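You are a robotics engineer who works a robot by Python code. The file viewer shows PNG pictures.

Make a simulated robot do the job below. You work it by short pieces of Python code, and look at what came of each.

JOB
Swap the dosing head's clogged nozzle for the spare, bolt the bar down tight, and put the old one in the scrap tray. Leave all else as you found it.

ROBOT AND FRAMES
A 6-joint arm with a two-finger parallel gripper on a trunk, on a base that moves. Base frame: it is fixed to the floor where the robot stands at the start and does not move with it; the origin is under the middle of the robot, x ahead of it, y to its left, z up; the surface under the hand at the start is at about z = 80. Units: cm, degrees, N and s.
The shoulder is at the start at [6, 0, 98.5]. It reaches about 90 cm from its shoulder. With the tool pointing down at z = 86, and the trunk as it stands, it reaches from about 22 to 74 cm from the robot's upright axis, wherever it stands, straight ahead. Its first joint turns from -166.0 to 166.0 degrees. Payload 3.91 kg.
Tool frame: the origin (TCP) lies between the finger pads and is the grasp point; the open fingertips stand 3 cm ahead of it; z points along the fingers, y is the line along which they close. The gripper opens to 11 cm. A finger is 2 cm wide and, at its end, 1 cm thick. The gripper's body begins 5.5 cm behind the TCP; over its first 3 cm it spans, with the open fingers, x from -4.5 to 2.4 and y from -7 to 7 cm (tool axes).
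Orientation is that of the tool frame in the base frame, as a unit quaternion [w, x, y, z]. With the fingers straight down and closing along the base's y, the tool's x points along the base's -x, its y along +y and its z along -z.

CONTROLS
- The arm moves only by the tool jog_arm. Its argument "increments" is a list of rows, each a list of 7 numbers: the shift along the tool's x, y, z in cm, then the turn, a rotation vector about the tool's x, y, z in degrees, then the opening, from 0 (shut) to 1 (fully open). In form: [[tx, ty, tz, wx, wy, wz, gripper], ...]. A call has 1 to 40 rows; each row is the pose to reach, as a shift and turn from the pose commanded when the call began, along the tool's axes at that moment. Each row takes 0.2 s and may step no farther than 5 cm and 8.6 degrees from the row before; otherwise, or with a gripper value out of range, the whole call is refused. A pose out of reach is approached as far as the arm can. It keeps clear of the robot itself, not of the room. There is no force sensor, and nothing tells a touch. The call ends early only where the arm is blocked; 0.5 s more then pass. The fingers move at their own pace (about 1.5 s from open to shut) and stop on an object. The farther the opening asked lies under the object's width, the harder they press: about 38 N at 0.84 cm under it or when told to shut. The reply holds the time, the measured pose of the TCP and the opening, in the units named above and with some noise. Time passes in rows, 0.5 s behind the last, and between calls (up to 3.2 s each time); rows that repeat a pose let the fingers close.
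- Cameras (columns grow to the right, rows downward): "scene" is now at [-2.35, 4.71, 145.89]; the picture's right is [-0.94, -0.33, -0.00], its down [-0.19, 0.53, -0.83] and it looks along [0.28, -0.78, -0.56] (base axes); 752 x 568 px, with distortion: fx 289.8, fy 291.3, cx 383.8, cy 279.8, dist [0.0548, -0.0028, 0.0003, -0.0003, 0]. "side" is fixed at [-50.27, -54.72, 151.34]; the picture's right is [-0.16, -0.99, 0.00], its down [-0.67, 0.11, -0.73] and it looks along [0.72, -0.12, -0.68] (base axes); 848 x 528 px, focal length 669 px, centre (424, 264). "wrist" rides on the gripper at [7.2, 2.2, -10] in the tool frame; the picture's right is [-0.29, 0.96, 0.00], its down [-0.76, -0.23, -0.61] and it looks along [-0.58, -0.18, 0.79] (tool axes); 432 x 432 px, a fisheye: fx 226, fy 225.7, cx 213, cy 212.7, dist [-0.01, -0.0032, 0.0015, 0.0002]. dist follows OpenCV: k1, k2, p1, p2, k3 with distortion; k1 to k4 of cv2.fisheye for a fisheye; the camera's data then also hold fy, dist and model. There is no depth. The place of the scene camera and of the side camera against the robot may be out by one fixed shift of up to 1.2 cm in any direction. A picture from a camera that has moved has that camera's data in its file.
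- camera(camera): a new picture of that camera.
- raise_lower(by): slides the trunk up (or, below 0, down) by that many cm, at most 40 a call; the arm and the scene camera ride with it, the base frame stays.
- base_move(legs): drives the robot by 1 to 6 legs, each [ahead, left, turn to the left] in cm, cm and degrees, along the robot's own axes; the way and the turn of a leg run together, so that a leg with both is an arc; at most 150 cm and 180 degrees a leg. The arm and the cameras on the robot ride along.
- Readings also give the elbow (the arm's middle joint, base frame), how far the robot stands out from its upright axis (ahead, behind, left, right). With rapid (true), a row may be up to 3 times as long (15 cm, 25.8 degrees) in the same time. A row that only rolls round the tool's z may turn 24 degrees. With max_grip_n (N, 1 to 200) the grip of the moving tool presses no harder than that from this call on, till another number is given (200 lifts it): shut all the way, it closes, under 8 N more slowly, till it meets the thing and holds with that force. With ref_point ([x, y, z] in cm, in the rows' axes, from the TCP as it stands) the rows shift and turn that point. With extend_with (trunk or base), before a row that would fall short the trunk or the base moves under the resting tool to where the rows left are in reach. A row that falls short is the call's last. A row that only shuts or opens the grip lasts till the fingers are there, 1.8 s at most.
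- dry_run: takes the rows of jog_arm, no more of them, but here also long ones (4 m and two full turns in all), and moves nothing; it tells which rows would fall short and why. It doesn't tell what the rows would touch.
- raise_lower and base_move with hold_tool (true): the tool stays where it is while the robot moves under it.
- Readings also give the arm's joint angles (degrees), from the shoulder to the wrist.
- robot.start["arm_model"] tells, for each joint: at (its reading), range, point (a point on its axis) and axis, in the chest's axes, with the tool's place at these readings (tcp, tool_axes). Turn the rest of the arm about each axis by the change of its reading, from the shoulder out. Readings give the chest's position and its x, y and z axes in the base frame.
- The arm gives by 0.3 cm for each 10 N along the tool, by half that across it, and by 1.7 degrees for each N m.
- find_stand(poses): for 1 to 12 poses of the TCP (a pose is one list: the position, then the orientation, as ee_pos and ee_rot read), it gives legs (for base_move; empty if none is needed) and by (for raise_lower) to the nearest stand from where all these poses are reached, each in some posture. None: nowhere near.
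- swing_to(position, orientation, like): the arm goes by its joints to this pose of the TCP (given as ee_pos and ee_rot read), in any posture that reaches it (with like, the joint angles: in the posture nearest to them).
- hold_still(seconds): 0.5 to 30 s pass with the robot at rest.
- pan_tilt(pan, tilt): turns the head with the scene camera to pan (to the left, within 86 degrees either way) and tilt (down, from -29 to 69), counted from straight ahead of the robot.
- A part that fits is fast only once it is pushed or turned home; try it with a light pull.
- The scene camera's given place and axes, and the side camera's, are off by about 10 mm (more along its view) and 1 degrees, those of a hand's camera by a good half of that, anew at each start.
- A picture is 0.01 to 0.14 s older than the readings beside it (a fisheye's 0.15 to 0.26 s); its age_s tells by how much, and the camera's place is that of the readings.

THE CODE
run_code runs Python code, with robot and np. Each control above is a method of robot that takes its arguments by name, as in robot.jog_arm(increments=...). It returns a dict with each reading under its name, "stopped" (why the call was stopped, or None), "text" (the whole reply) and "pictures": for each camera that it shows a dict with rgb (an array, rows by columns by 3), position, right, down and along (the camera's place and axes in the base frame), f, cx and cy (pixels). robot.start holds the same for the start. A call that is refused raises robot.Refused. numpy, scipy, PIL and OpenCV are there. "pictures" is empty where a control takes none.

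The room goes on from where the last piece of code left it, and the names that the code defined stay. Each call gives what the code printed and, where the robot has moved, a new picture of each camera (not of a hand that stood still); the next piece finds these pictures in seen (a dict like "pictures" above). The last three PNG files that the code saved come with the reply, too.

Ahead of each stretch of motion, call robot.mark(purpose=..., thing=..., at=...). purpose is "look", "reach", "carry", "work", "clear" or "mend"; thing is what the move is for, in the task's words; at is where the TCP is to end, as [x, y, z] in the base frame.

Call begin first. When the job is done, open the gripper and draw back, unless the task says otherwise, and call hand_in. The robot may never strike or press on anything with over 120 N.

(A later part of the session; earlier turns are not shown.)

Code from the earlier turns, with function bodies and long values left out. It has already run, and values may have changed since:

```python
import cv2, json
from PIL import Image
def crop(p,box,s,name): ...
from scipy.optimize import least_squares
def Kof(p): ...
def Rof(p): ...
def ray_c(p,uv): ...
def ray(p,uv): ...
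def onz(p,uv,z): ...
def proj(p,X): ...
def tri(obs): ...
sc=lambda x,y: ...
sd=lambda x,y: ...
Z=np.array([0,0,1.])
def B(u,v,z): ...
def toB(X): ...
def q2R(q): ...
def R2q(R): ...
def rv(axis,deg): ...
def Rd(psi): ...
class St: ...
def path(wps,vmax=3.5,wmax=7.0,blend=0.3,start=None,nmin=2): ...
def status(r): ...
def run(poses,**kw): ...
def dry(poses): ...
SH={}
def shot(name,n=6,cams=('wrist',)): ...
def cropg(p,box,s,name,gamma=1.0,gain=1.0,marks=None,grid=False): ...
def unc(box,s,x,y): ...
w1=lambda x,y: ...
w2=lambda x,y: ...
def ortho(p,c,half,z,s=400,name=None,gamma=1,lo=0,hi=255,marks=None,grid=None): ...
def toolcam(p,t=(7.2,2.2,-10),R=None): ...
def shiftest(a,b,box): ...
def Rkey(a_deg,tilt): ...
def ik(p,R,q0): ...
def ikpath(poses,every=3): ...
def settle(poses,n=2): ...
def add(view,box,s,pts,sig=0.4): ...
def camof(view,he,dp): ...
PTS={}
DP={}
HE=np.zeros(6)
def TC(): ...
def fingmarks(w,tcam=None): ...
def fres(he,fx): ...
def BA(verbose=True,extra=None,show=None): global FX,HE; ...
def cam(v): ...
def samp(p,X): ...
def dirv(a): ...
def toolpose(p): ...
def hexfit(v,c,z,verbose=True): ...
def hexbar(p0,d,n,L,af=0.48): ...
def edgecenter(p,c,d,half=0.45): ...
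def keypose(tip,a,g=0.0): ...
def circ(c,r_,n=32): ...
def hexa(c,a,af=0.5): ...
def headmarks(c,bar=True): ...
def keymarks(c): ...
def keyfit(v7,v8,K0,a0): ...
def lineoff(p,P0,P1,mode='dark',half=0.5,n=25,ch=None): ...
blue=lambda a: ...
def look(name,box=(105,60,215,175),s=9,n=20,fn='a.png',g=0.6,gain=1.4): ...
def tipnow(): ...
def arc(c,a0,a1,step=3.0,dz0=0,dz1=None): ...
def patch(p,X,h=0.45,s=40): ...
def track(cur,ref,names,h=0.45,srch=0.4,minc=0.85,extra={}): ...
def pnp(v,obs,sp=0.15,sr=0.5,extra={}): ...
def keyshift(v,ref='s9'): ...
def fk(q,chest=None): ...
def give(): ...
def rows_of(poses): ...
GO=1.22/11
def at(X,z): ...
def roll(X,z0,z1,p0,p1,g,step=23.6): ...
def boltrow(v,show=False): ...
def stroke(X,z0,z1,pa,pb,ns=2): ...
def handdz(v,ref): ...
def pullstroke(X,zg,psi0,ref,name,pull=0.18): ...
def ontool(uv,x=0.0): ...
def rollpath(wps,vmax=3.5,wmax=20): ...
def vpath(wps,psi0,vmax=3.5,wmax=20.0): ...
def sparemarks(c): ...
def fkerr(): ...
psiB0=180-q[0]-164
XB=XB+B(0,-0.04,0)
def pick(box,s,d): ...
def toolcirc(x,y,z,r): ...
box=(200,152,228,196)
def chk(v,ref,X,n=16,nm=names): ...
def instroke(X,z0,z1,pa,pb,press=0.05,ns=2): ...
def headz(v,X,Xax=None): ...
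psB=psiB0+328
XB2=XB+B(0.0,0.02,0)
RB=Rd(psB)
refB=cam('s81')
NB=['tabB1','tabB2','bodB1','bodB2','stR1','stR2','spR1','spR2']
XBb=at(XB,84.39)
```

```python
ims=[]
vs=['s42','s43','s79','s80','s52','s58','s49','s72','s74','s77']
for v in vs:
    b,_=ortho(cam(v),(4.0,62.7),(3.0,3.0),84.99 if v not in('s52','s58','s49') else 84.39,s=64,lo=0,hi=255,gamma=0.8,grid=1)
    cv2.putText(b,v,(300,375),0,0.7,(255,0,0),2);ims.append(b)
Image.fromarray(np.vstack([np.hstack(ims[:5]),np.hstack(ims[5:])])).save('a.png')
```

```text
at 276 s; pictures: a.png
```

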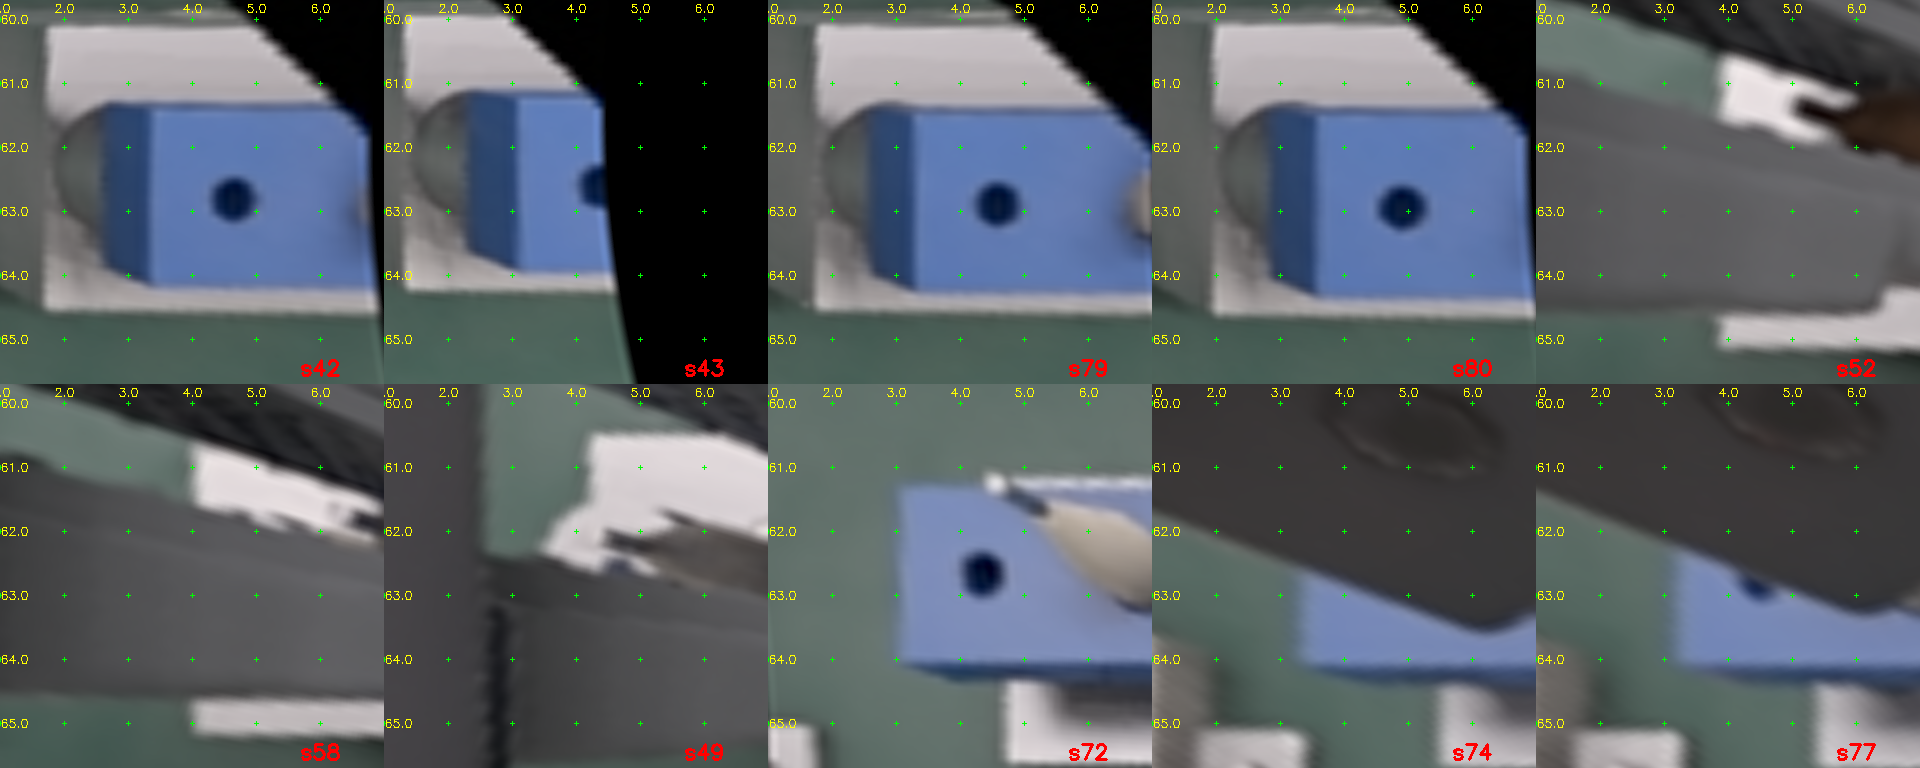

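```python
def pnp2(v,obs,sp=0.2,sr=0.3,srz=4):
    toolpose(SH[v]);ns=list(obs);X=np.array([PTS[n] for n in ns]);uv=np.array([obs[n] for n in ns])
    f=lambda d:np.r_[(proj(camof(v,HE,d),X)-uv).ravel()/0.25,d[:3]/sp,d[3:5]/np.radians(sr),d[5]/np.radians(srz)]
    s=least_squares(f,DP.get(v,np.zeros(6)),loss='soft_l1');DP[v]=s.x;e=s.fun[:-6].reshape(-1,2)*0.25
    return np.sqrt((e**2).mean())
NB2=['tabB1','tabB2','bodB1','bodB2','stR1','stR2','spR1','spR2','bodA2']
DP.pop('s81',None);refB=cam('s81')
for v in ['s38','s39_0','s39_1','s39_2','s40','s41','s82','s83']:
    DP.pop(v,None)
    for it,sr_ in enumerate((0.9,0.9,0.4)):
        obs=track(cam(v),refB,NB2 if it else NB2[:4],srch=sr_,minc=0.8);r=pnp2(v,obs)
    d=DP[v]
    print(v,len(obs),'rms %.2f'%r,'axis at head',toB(SH[v]['cp']-XB+d[:3]+np.cross(d[3:],-2.7*Z))[:2].round(3),'z %.2f'%(SH[v]['cp'][2]+d[2]),np.degrees(toB(d[3:])).round(2),boltrow(v)[1])
ims=[]
for v,z in (('s38',85.5),('s39_1',85.66),('s39_2',85.73),('s81',84.99),('s82',84.99),('s83',84.99)):
    b,_=ortho(cam(v),toB(XB)[:2],(1.6,1.6),z,s=190,lo=0,hi=170,gamma=0.7,grid=0.5);cv2.putText(b,v,(400,595),0,0.9,(255,0,0),2);ims.append(b)
Image.fromarray(np.vstack([np.hstack(ims[:3]),np.hstack(ims[3:])])).save('a.png')
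```

```text
s38 9 rms 0.16 axis at head [-0.086  0.119] z 88.19 [-0.4  -0.28 -3.25] 2.7800000000000002
s39_0 9 rms 0.15 axis at head [-0.099  0.09 ] z 88.25 [-0.3  -0.15 -6.49] 2.7800000000000002
s39_1 9 rms 0.16 axis at head [-0.078  0.077] z 88.36 [-0.22 -0.06 -0.27] 2.81
s39_2 9 rms 0.11 axis at head [-0.11   0.099] z 88.38 [-0.13  0.01 -6.39] 2.74
s40 9 rms 0.19 axis at head [-0.093  0.098] z 88.39 [-0.19 -0.19 -0.22] 2.69
s41 9 rms 0.14 axis at head [-0.02   0.091] z 88.72 [-0.28 -0.22  0.26] 2.65
s82 9 rms 0.10 axis at head [0.023 0.041] z 89.74 [-0.25 -0.11  0.22] 2.7
s83 9 rms 0.12 axis at head [0.007 0.074] z 89.54 [-0.36 -0.09  0.2 ] 2.67
at 276 s; pictures: a.png
```

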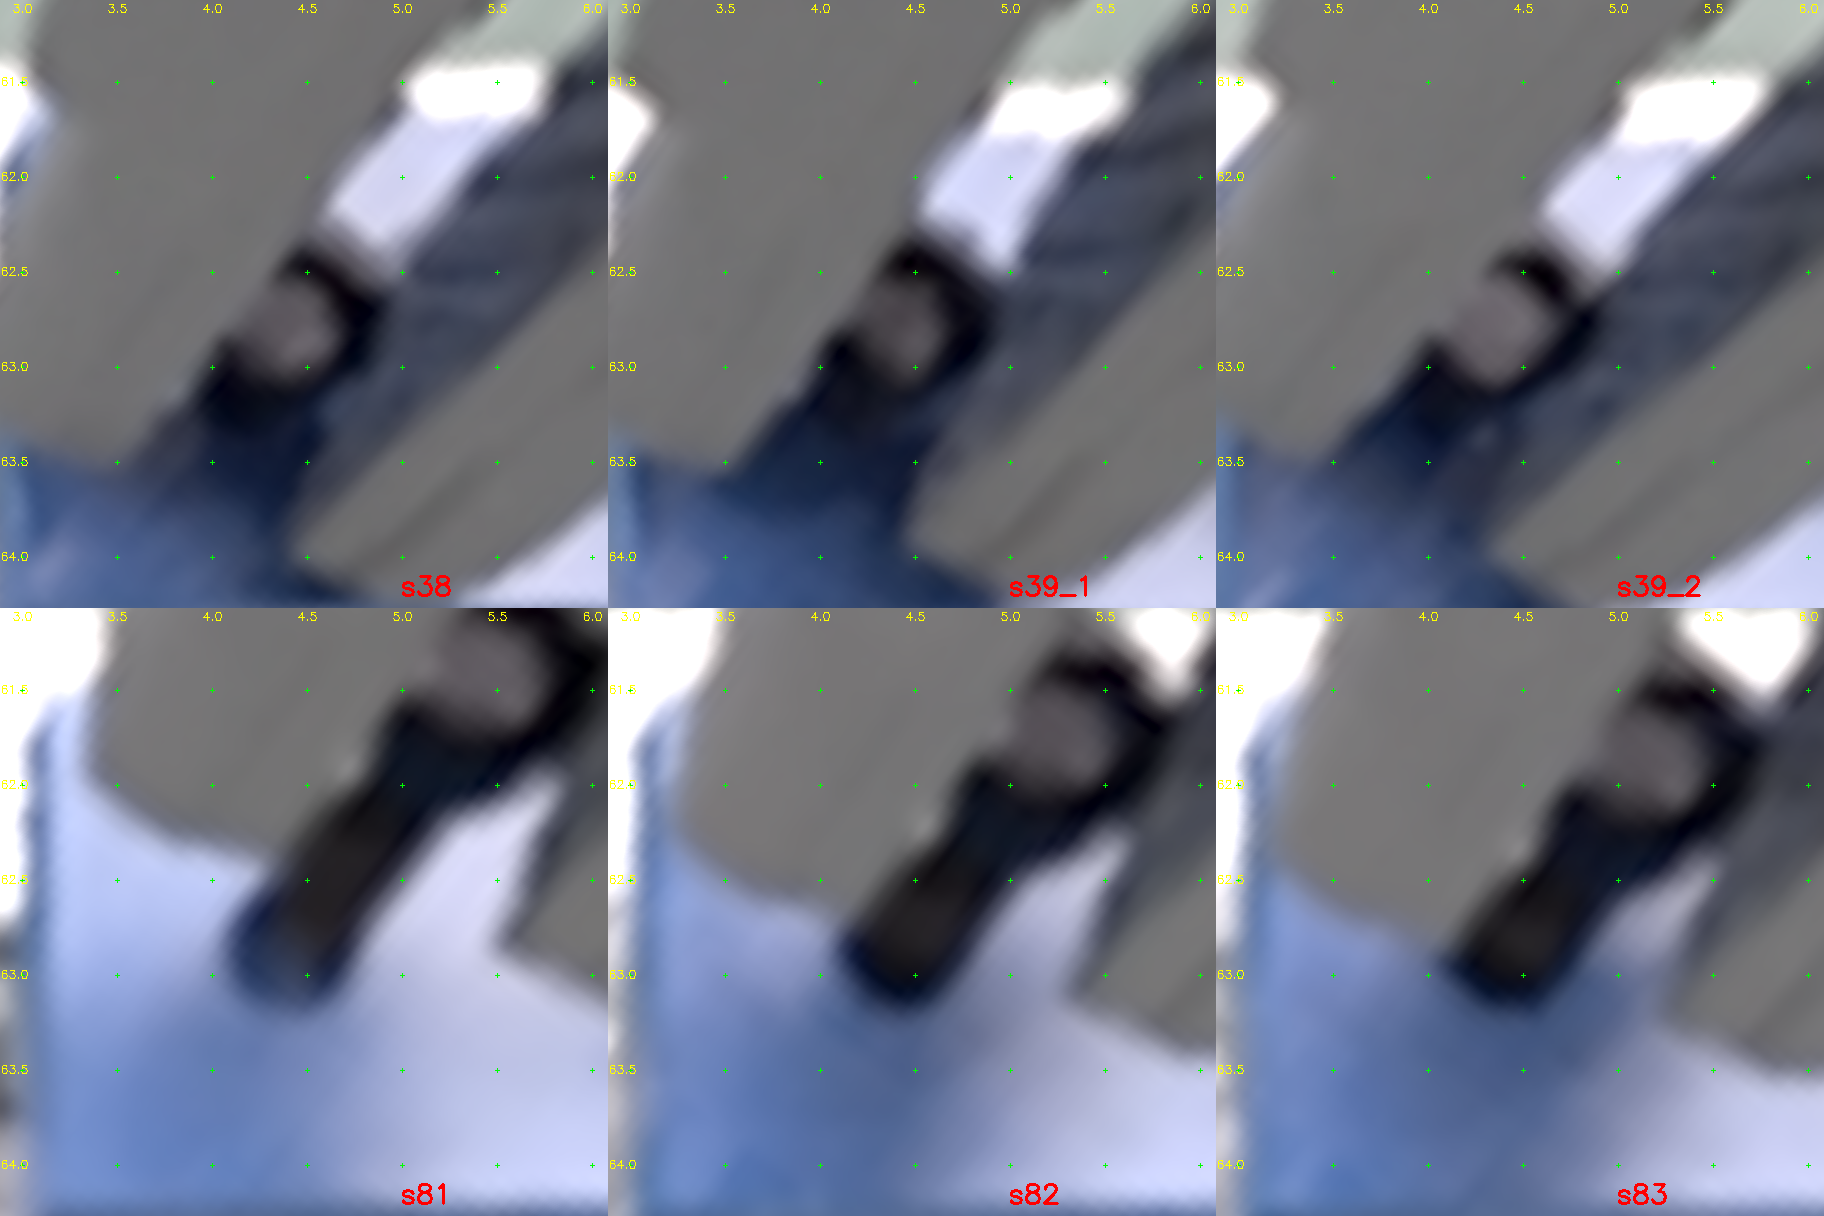

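```python
XB3=XB2+B(-0.09,-0.10,0)
robot.mark(purpose="mend",thing="bolt",at=at(XB3,89.2).round(2).tolist())
run(settle([(at(XB2,89.35),RB,0.0),(at((XB2+XB3)/2,89.6),RB,0.0),(at(XB3,89.62),RB,0.0),(at(XB3,89.5),RB,0.0),(at(XB3,89.35),RB,0.0),(at(XB3,89.2),RB,0.0)],2));fkerr()
c=chk('s84',refB,XB,nm=NB2)
Image.fromarray(np.hstack([cropg(SH[v],box,22,None,0.8,2.2) for v in ('s83','s84')])).save('a.png')
```

```text
t 277.5 stop None | uvz [ 4.393 62.622 89.25 ] err [0.001 0.031 0.05 ] rot err [-0.14 -0.07  0.06] grip 0.88 q [59.8, 34.9, 0.0, 87.0, -0.1, 58.0, -163.8]
   fk-cmd [ 0.15 -0.02 -0.01] [-0.11 -0.17 -0.01]
s84 n 9 rms 0.07 d [ 0.05  0.07 -0.  ] rot [-0.37 -0.08  0.17] []
     tip-point [-0.043  0.027] z 89.20 boltrow (np.float64(189.8999999999996), np.float64(2.67))
at 278 s; pictures: scene, wrist, side, a.png
```

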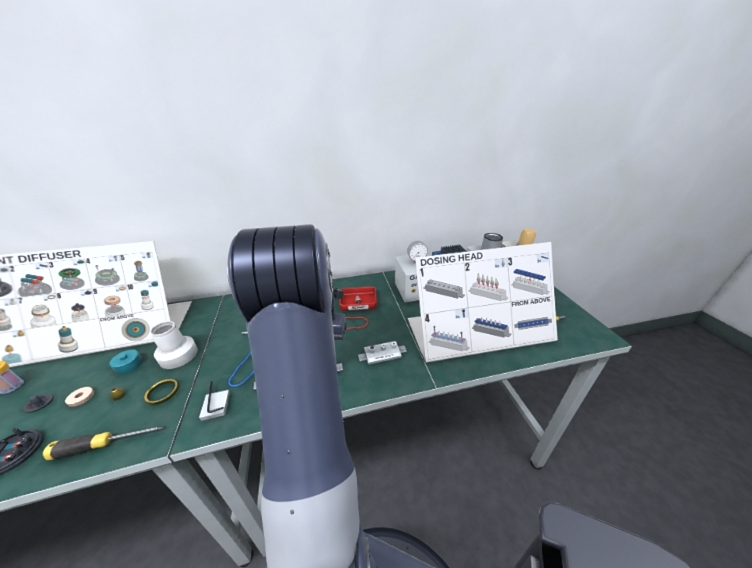

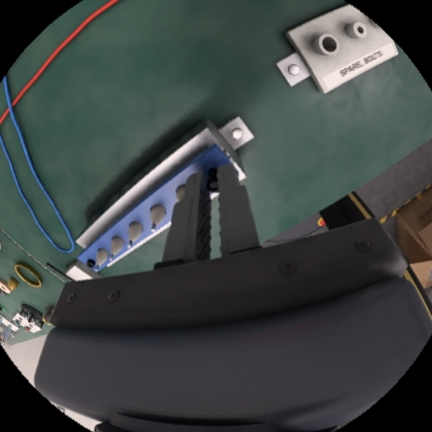

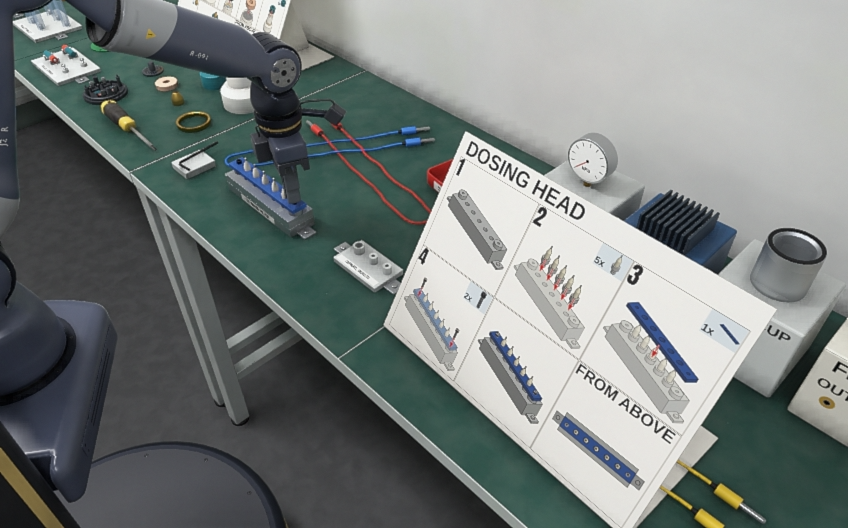

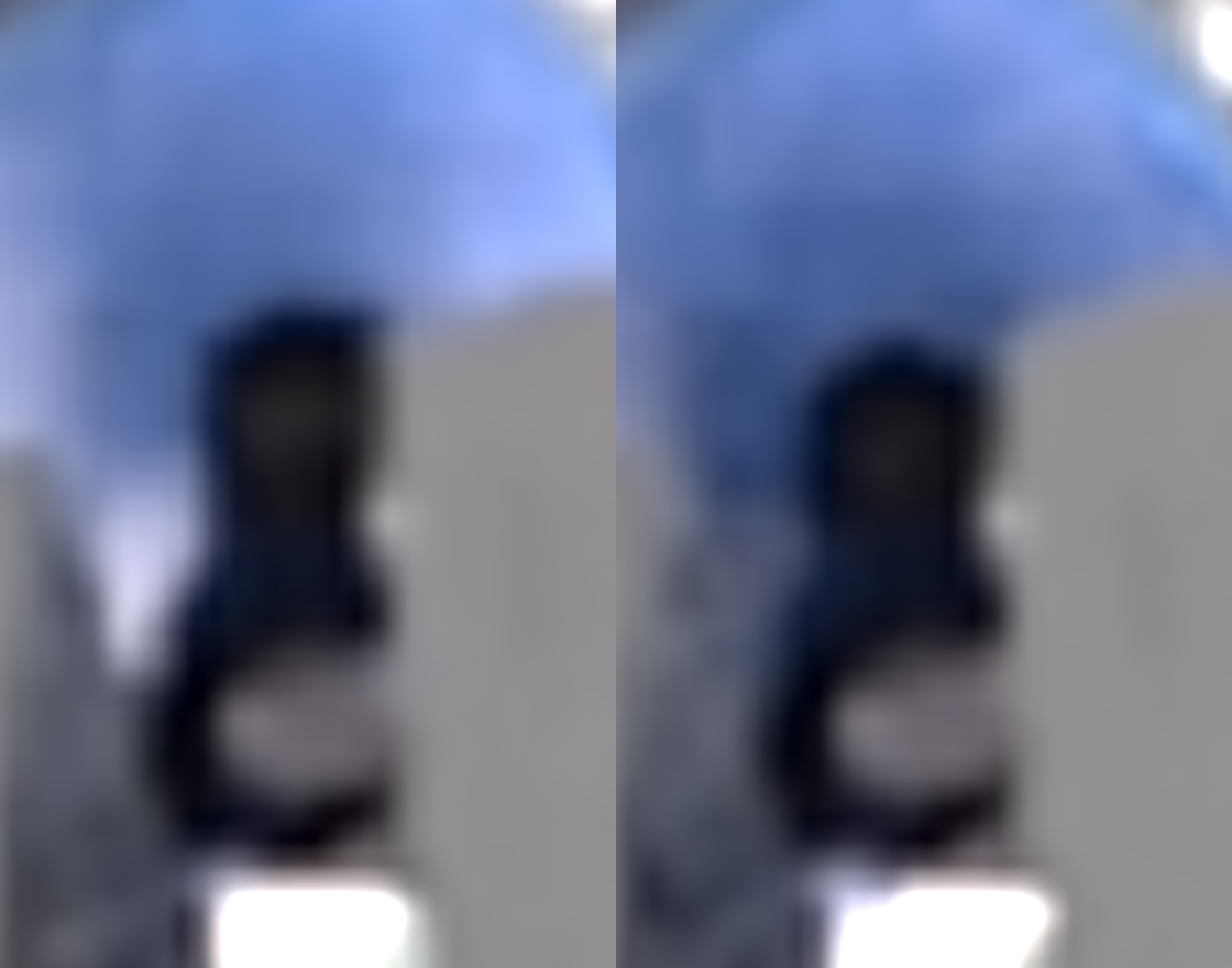

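```python
XB4=XB+B(-0.05,-0.03,0)
robot.mark(purpose="carry",thing="bolt",at=at(XB4,88.35).round(2).tolist())
run(settle([(at(XB3,89.0),RB,0.0),(at(XB3,88.8),RB,0.0),(at((XB3+XB4)/2,88.6),RB,0.0),(at(XB4,88.45),RB,0.0),(at(XB4,88.35),RB,0.0)],1));fkerr()
c=chk('s85',refB,XB,nm=NB2);print(headz('s85',at(XB,0)+B(-0.07,0.085,0)))
dz=DP['s85'][2]
if dz<0.25:
    robot.mark(purpose="work",thing="bolt",at=at(XB4,88.25).round(2).tolist())
    run(settle(roll(XB4,88.35,88.32,psB,psB-24,0.0,12)+roll(XB4,88.32,88.24,psB-24,psiB0,0.0),2));fkerr()
    shot('s86',16)
    Image.fromarray(np.hstack([cropg(SH[v],box,22,None,0.8,2.2) for v in ('s85','s86','s38')])).save('a.png');print(boltrow('s86'))
```

```text
t 278.8 stop None | uvz [ 4.435 62.772 88.32 ] err [ 0.003  0.132 -0.03 ] rot err [-0.03 -0.11 -0.01] grip 0.88 q [59.8, 35.7, 0.0, 87.3, -0.2, 56.8, -163.7]
   fk-cmd [0.07 0.01 0.07] [-0.2  -0.26 -0.05]
s85 n 9 rms 0.15 d [0.   0.06 0.1 ] rot [-0.22 -0.06  0.12] []
     tip-point [-0.055  0.053] z 88.45 boltrow (np.float64(189.49999999999963), np.float64(2.72))
85.8
t 282.3 stop None | uvz [ 4.409 62.899 88.37 ] err [-0.023  0.259  0.13 ] rot err [-0.06 -0.1  -0.12] grip 0.88 q [59.8, 35.9, 0.0, 87.3, -0.2, 56.8, 164.3]
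   fk-cmd [ 0.07 -0.02  0.02] [-0.   -0.25 -0.05]
(np.float64(189.69999999999962), np.float64(2.69))
at 282 s; pictures: scene, wrist, side, a.png
```

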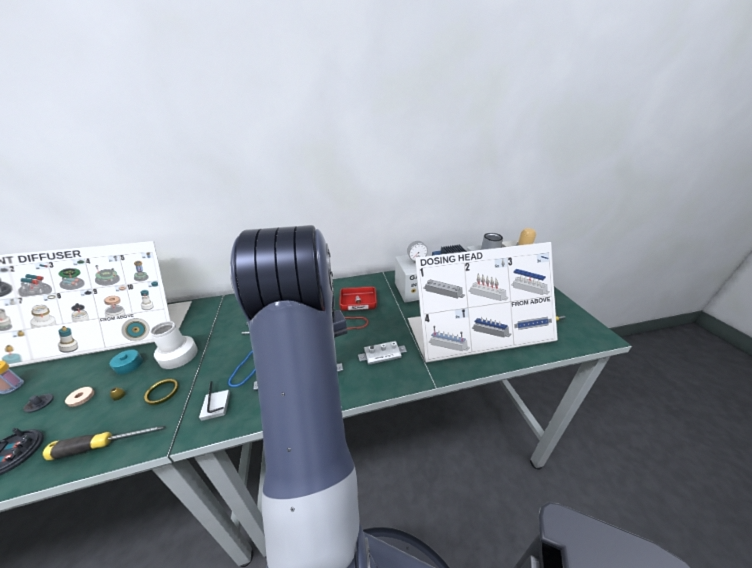

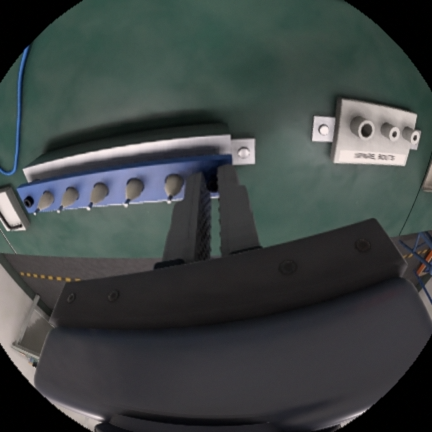

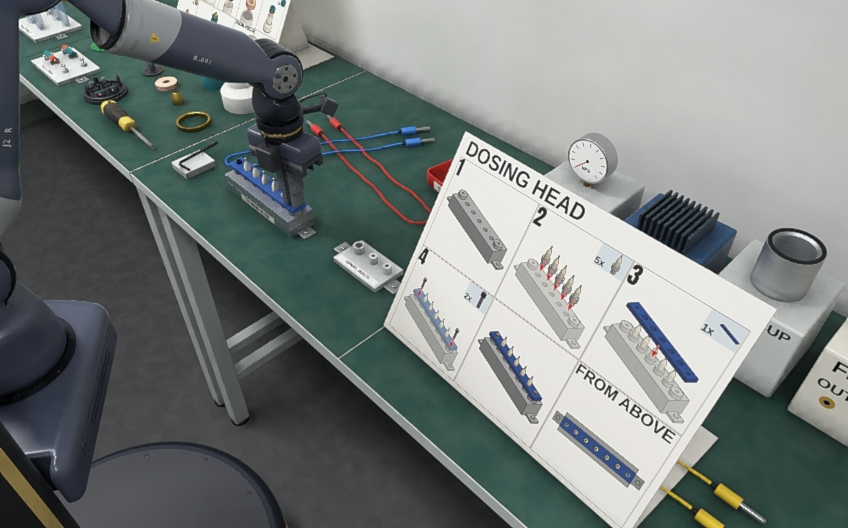

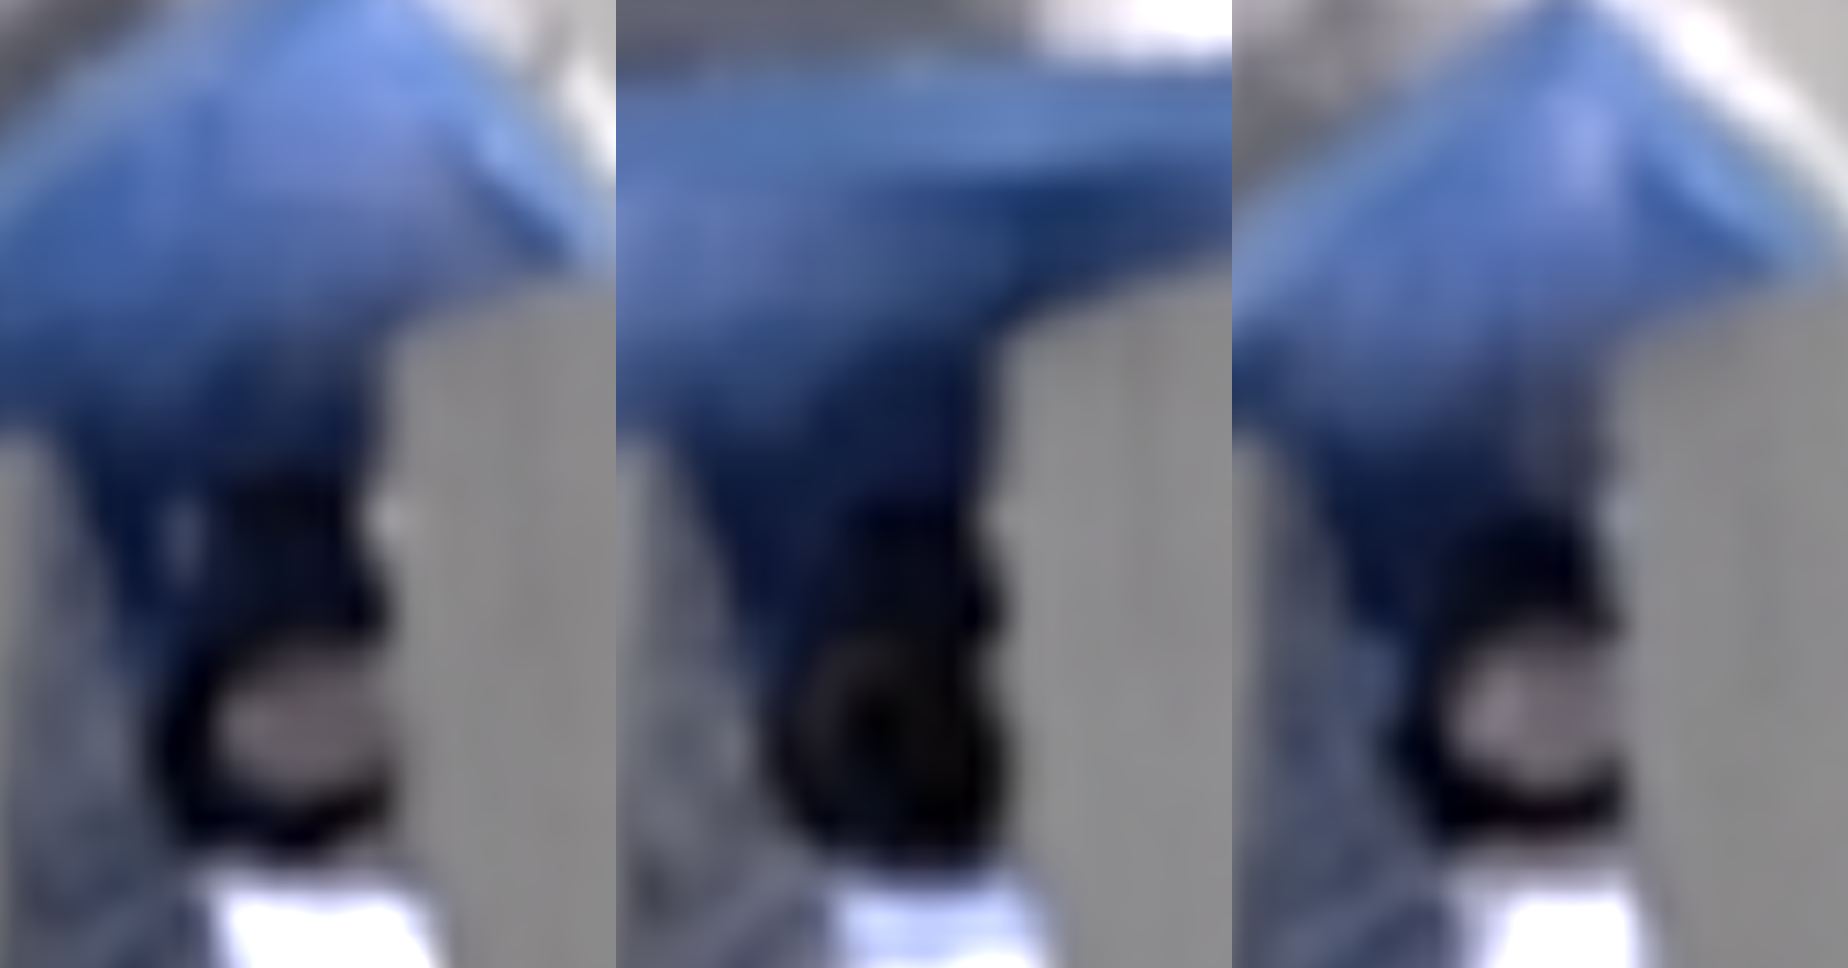

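```python
XBax=at(XB,0)+B(-0.07,0.085,0)
def chkB(v,n=16):
    if n: shot(v,n)
    DP.pop(v,None)
    for it,sr_ in enumerate((0.9,0.4)):
        obs=track(cam(v),refB,NB2+['spL1','spL2'],srch=sr_,minc=0.8);r=pnp2(v,obs)
    d=DP[v]
    print(v,len(obs),'rms %.2f'%r,'axis',toB(SH[v]['cp']-XB+d[:3]+np.cross(d[3:],-2.7*Z))[:2].round(3),'z %.2f'%(SH[v]['cp'][2]+d[2]),np.degrees(toB(d[3:])).round(2),boltrow(v)[1],'head',headz(v,XBax))
print(headz('s38',XBax),headz('s39_1',XBax),headz('s39_2',XBax),headz('s40',XBax));chkB('s86',0)
robot.mark(purpose="work",thing="bolt",at=at(XB4,88.12).round(2).tolist())
instroke(XB4,88.32,88.17,psB,psiB0,0.07);fkerr();chkB('s87')
instroke(XB4,88.22,88.11,psB,psiB0,0.03);fkerr();chkB('s88')
Image.fromarray(np.hstack([cropg(SH[v],box,22,None,0.8,2.2) for v in ('s86','s87','s88')])).save('a.png')
```

```text
85.35 85.55 85.57 85.66
s86 9 rms 0.16 axis [-0.097  0.042] z 88.24 [-0.31 -0.07  1.3 ] 2.69 head 85.61
t 289.6 stop None | uvz [ 4.393 62.852 88.37 ] err [-0.039  0.212  0.2  ] rot err [-0.16 -0.03 -0.37] grip 0.84 q [59.9, 35.8, 0.0, 87.4, 0.0, 56.6, 164.4]
   fk-cmd [ 0.05 -0.01  0.12] [-0.21 -0.09 -0.36]
s87 9 rms 0.09 axis [-0.109  0.004] z 88.25 [-0.49  0.02  0.39] 2.77 head 85.6
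t 296.8 stop None | uvz [ 4.361 62.757 88.19 ] err [-0.071  0.117  0.08 ] rot err [-0.13 -0.19 -0.37] grip 0.87 q [59.8, 35.9, 0.0, 87.4, -0.2, 56.6, 164.5]
   fk-cmd [ 0.07 -0.02  0.1 ] [-0.1  -0.25 -0.25]
s88 9 rms 0.17 axis [-0.106 -0.014] z 88.14 [-0.46 -0.08  1.25] 2.75 head 85.54
at 297 s; pictures: scene, wrist, side, a.png
```

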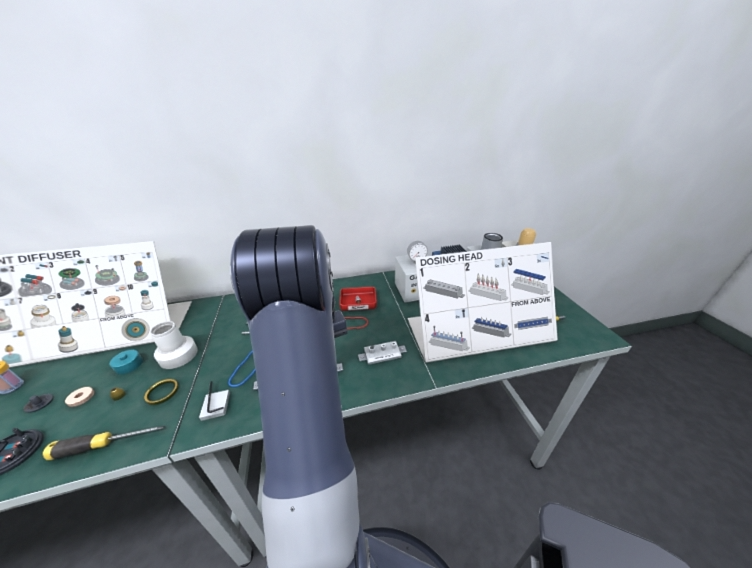

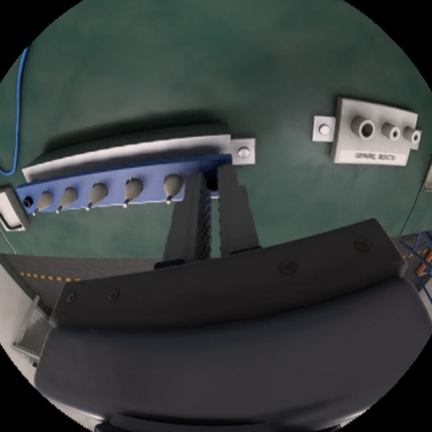

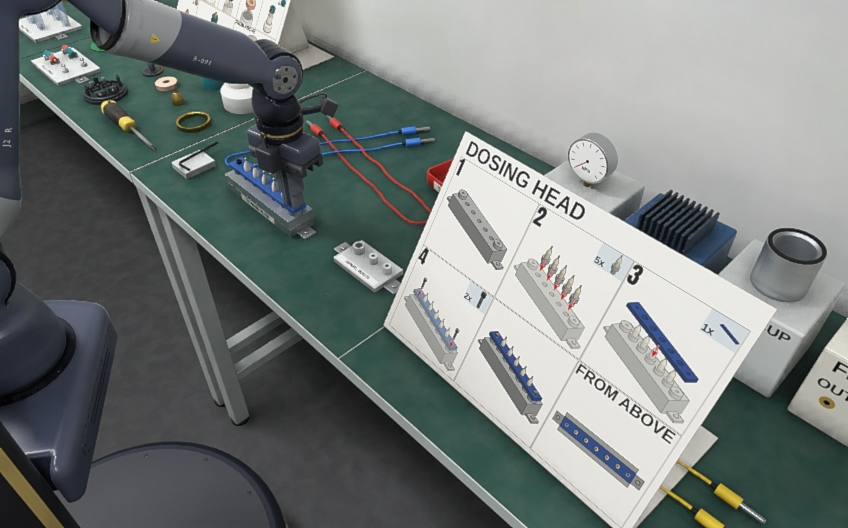

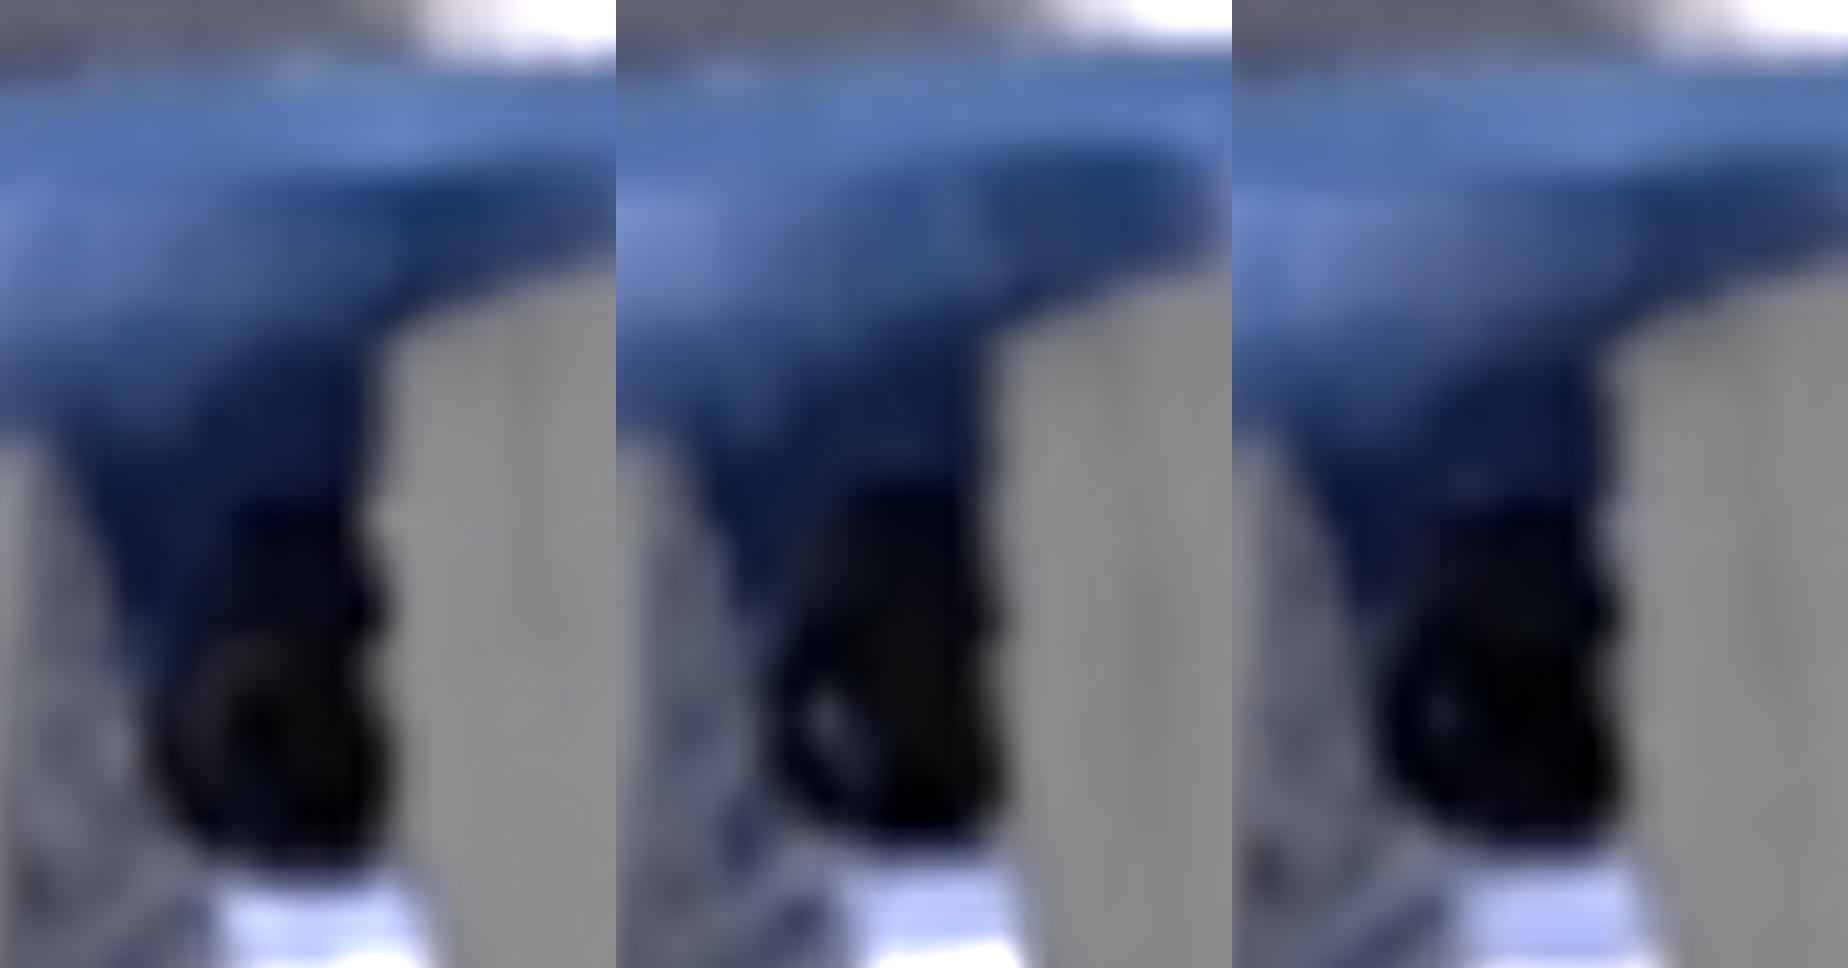

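```python
XB5=XB+B(-0.02,0.03,0)
run([(at(XB4,88.11),Rd(psiB0),GO),(at(XB5,88.14),Rd(psiB0+8),GO)]+roll(XB5,88.14,88.18,psiB0+8,psB,GO)+[(at(XB5,88.18),RB,GO),(at(XB5,88.18),RB,0)]+settle(roll(XB5,88.14,88.07,psB,psiB0,0),2));fkerr();chkB('s89')
Image.fromarray(np.hstack([cropg(SH[v],box,22,None,0.8,2.2) for v in ('s88','s89','s77')])).save('a.png')
```

```text
t 304.2 stop None | uvz [ 4.316 62.787 88.05 ] err [-0.146  0.087 -0.02 ] rot err [-0.03 -0.25 -0.12] grip 0.87 q [59.7, 36.0, 0.0, 87.4, -0.3, 56.5, 164.5]
   fk-cmd [ 0.09 -0.06  0.06] [-0.09 -0.34 -0.09]
s89 9 rms 0.15 axis [-0.1    0.027] z 88.08 [-0.33 -0.13  1.09] 2.79 head 85.38
at 304 s; pictures: scene, wrist, side, a.png
```

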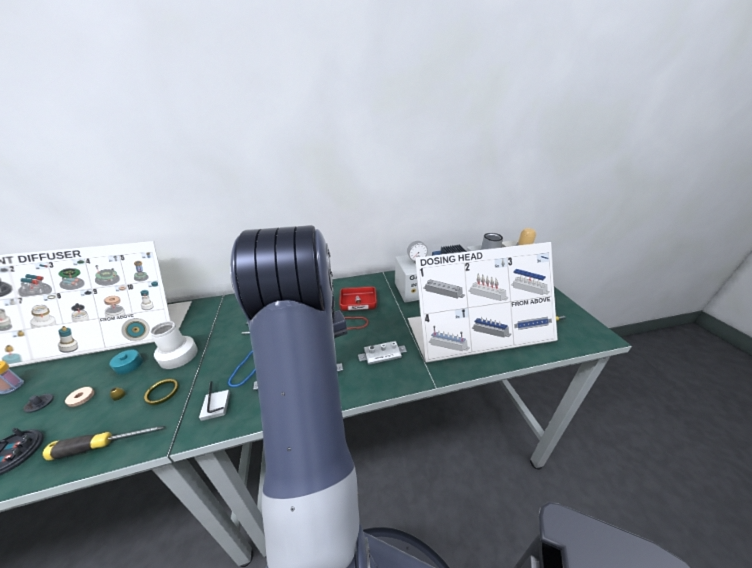

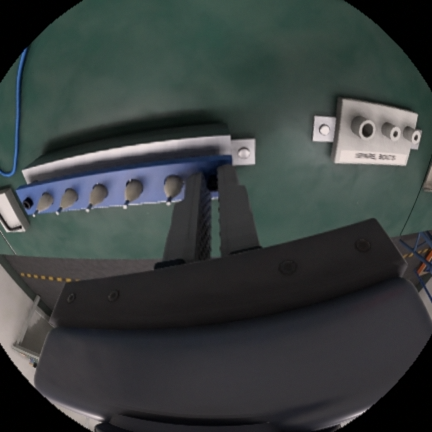

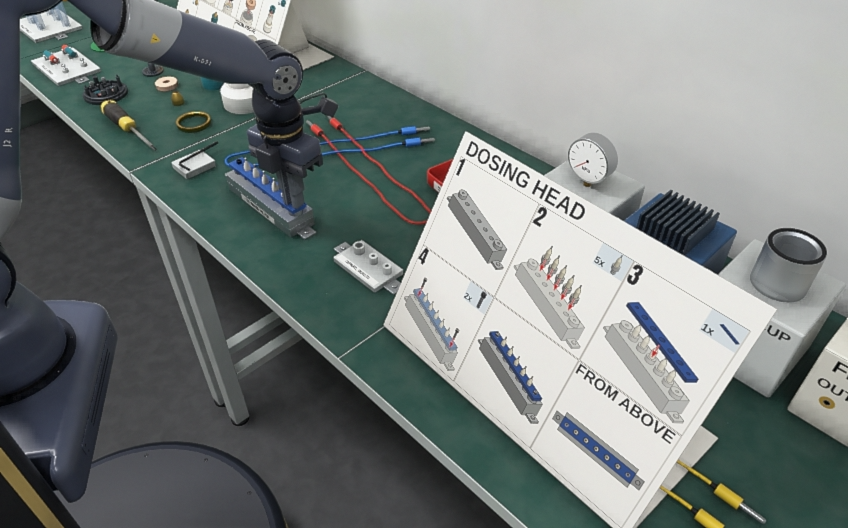

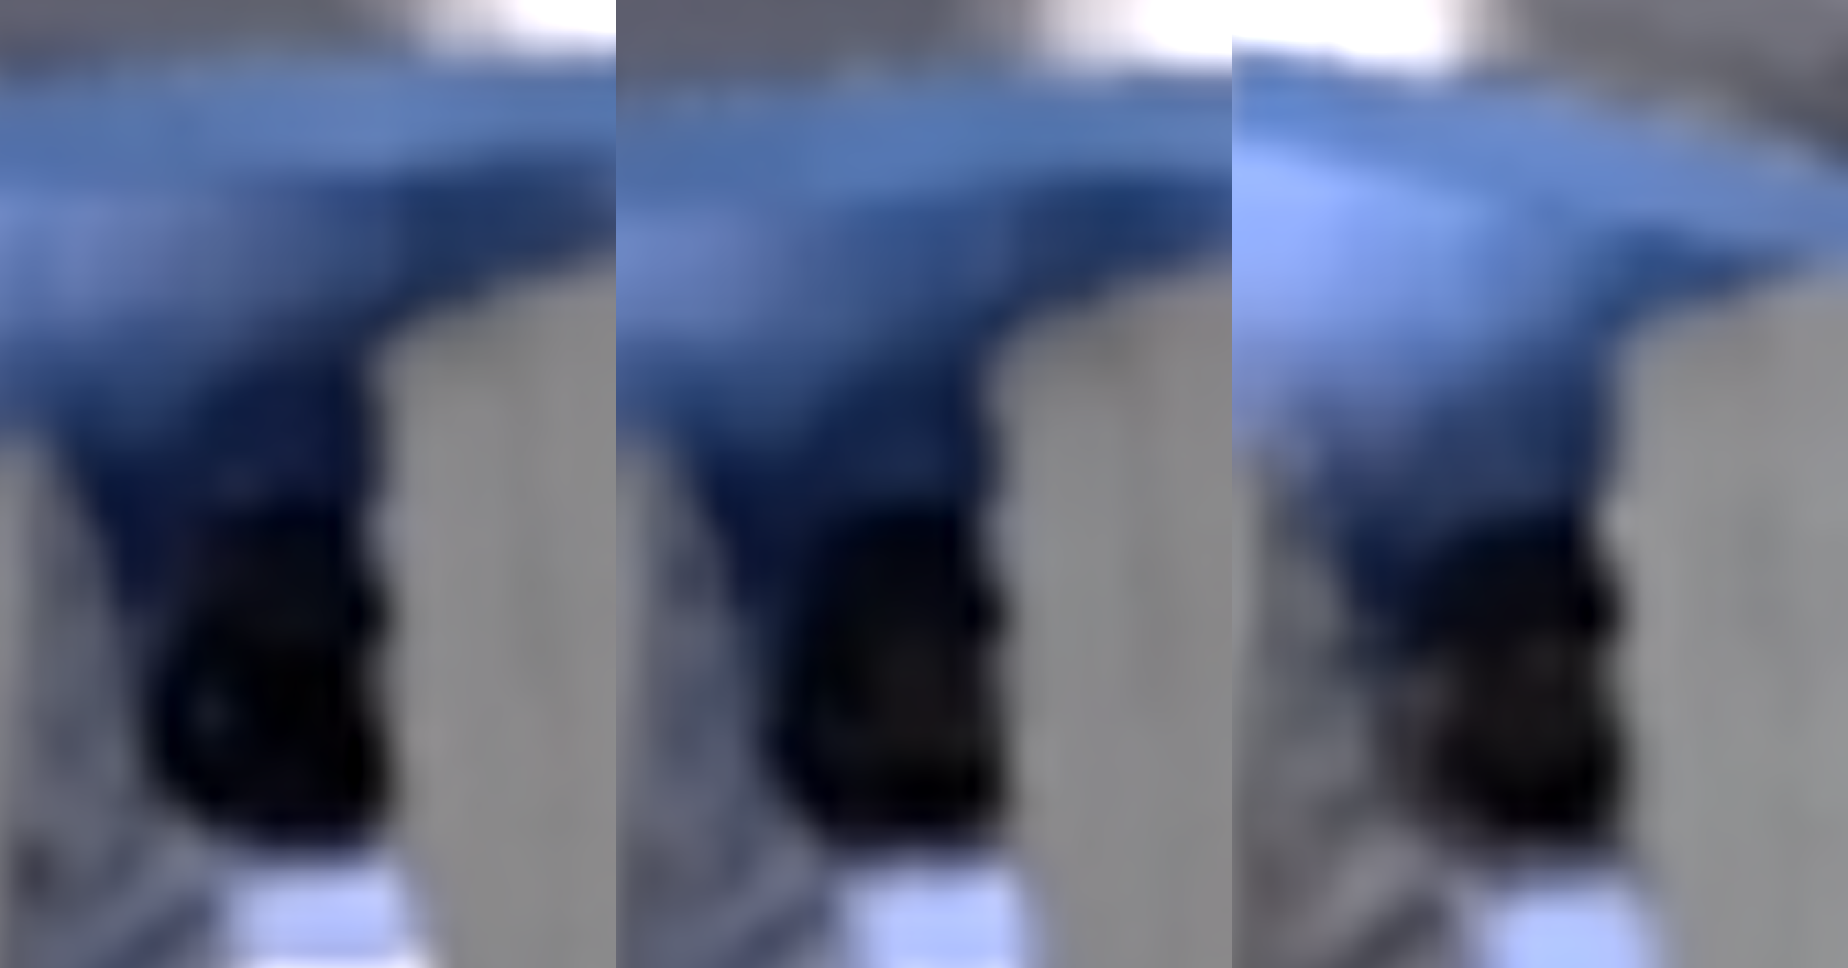

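```python
z=88.11
run([(at(XB5,88.08),Rd(psiB0),GO)]+roll(XB5,88.08,z,psiB0,psB,GO)+[(at(XB5,z),RB,GO),(at(XB5,z),RB,0)]);fkerr()
shot('s90a',8)
run(settle(roll(XB5,z-0.02,88.06,psB,psiB0,0),2));fkerr();chkB('s90')
Image.fromarray(np.hstack([cropg(SH[v],box,22,None,0.8,2.6) for v in ('s90a','s90','s89')])).save('a.png')
```

```text
t 308.2 stop None | uvz [ 4.321 62.815 88.09 ] err [-0.141  0.114 -0.02 ] rot err [ 0.33 -0.1   0.15] grip 0.87 q [59.8, 36.2, 0.0, 87.1, 0.0, 57.0, -164.1]
   fk-cmd [ 0.1  -0.06  0.  ] [ 0.29 -0.06  0.24]
t 311.5 stop None | uvz [ 4.311 62.723 88.18 ] err [-0.151  0.023  0.12 ] rot err [-0.16 -0.03 -0.12] grip 0.83 q [59.8, 36.0, 0.0, 87.4, -0.1, 56.3, 164.3]
   fk-cmd [0.07 0.01 0.07] [-0.31 -0.18 -0.1 ]
s90 9 rms 0.13 axis [-0.073  0.111] z 88.07 [-0.62  0.01  1.22] 2.73 head 85.29
at 312 s; pictures: scene, wrist, side, a.png
```

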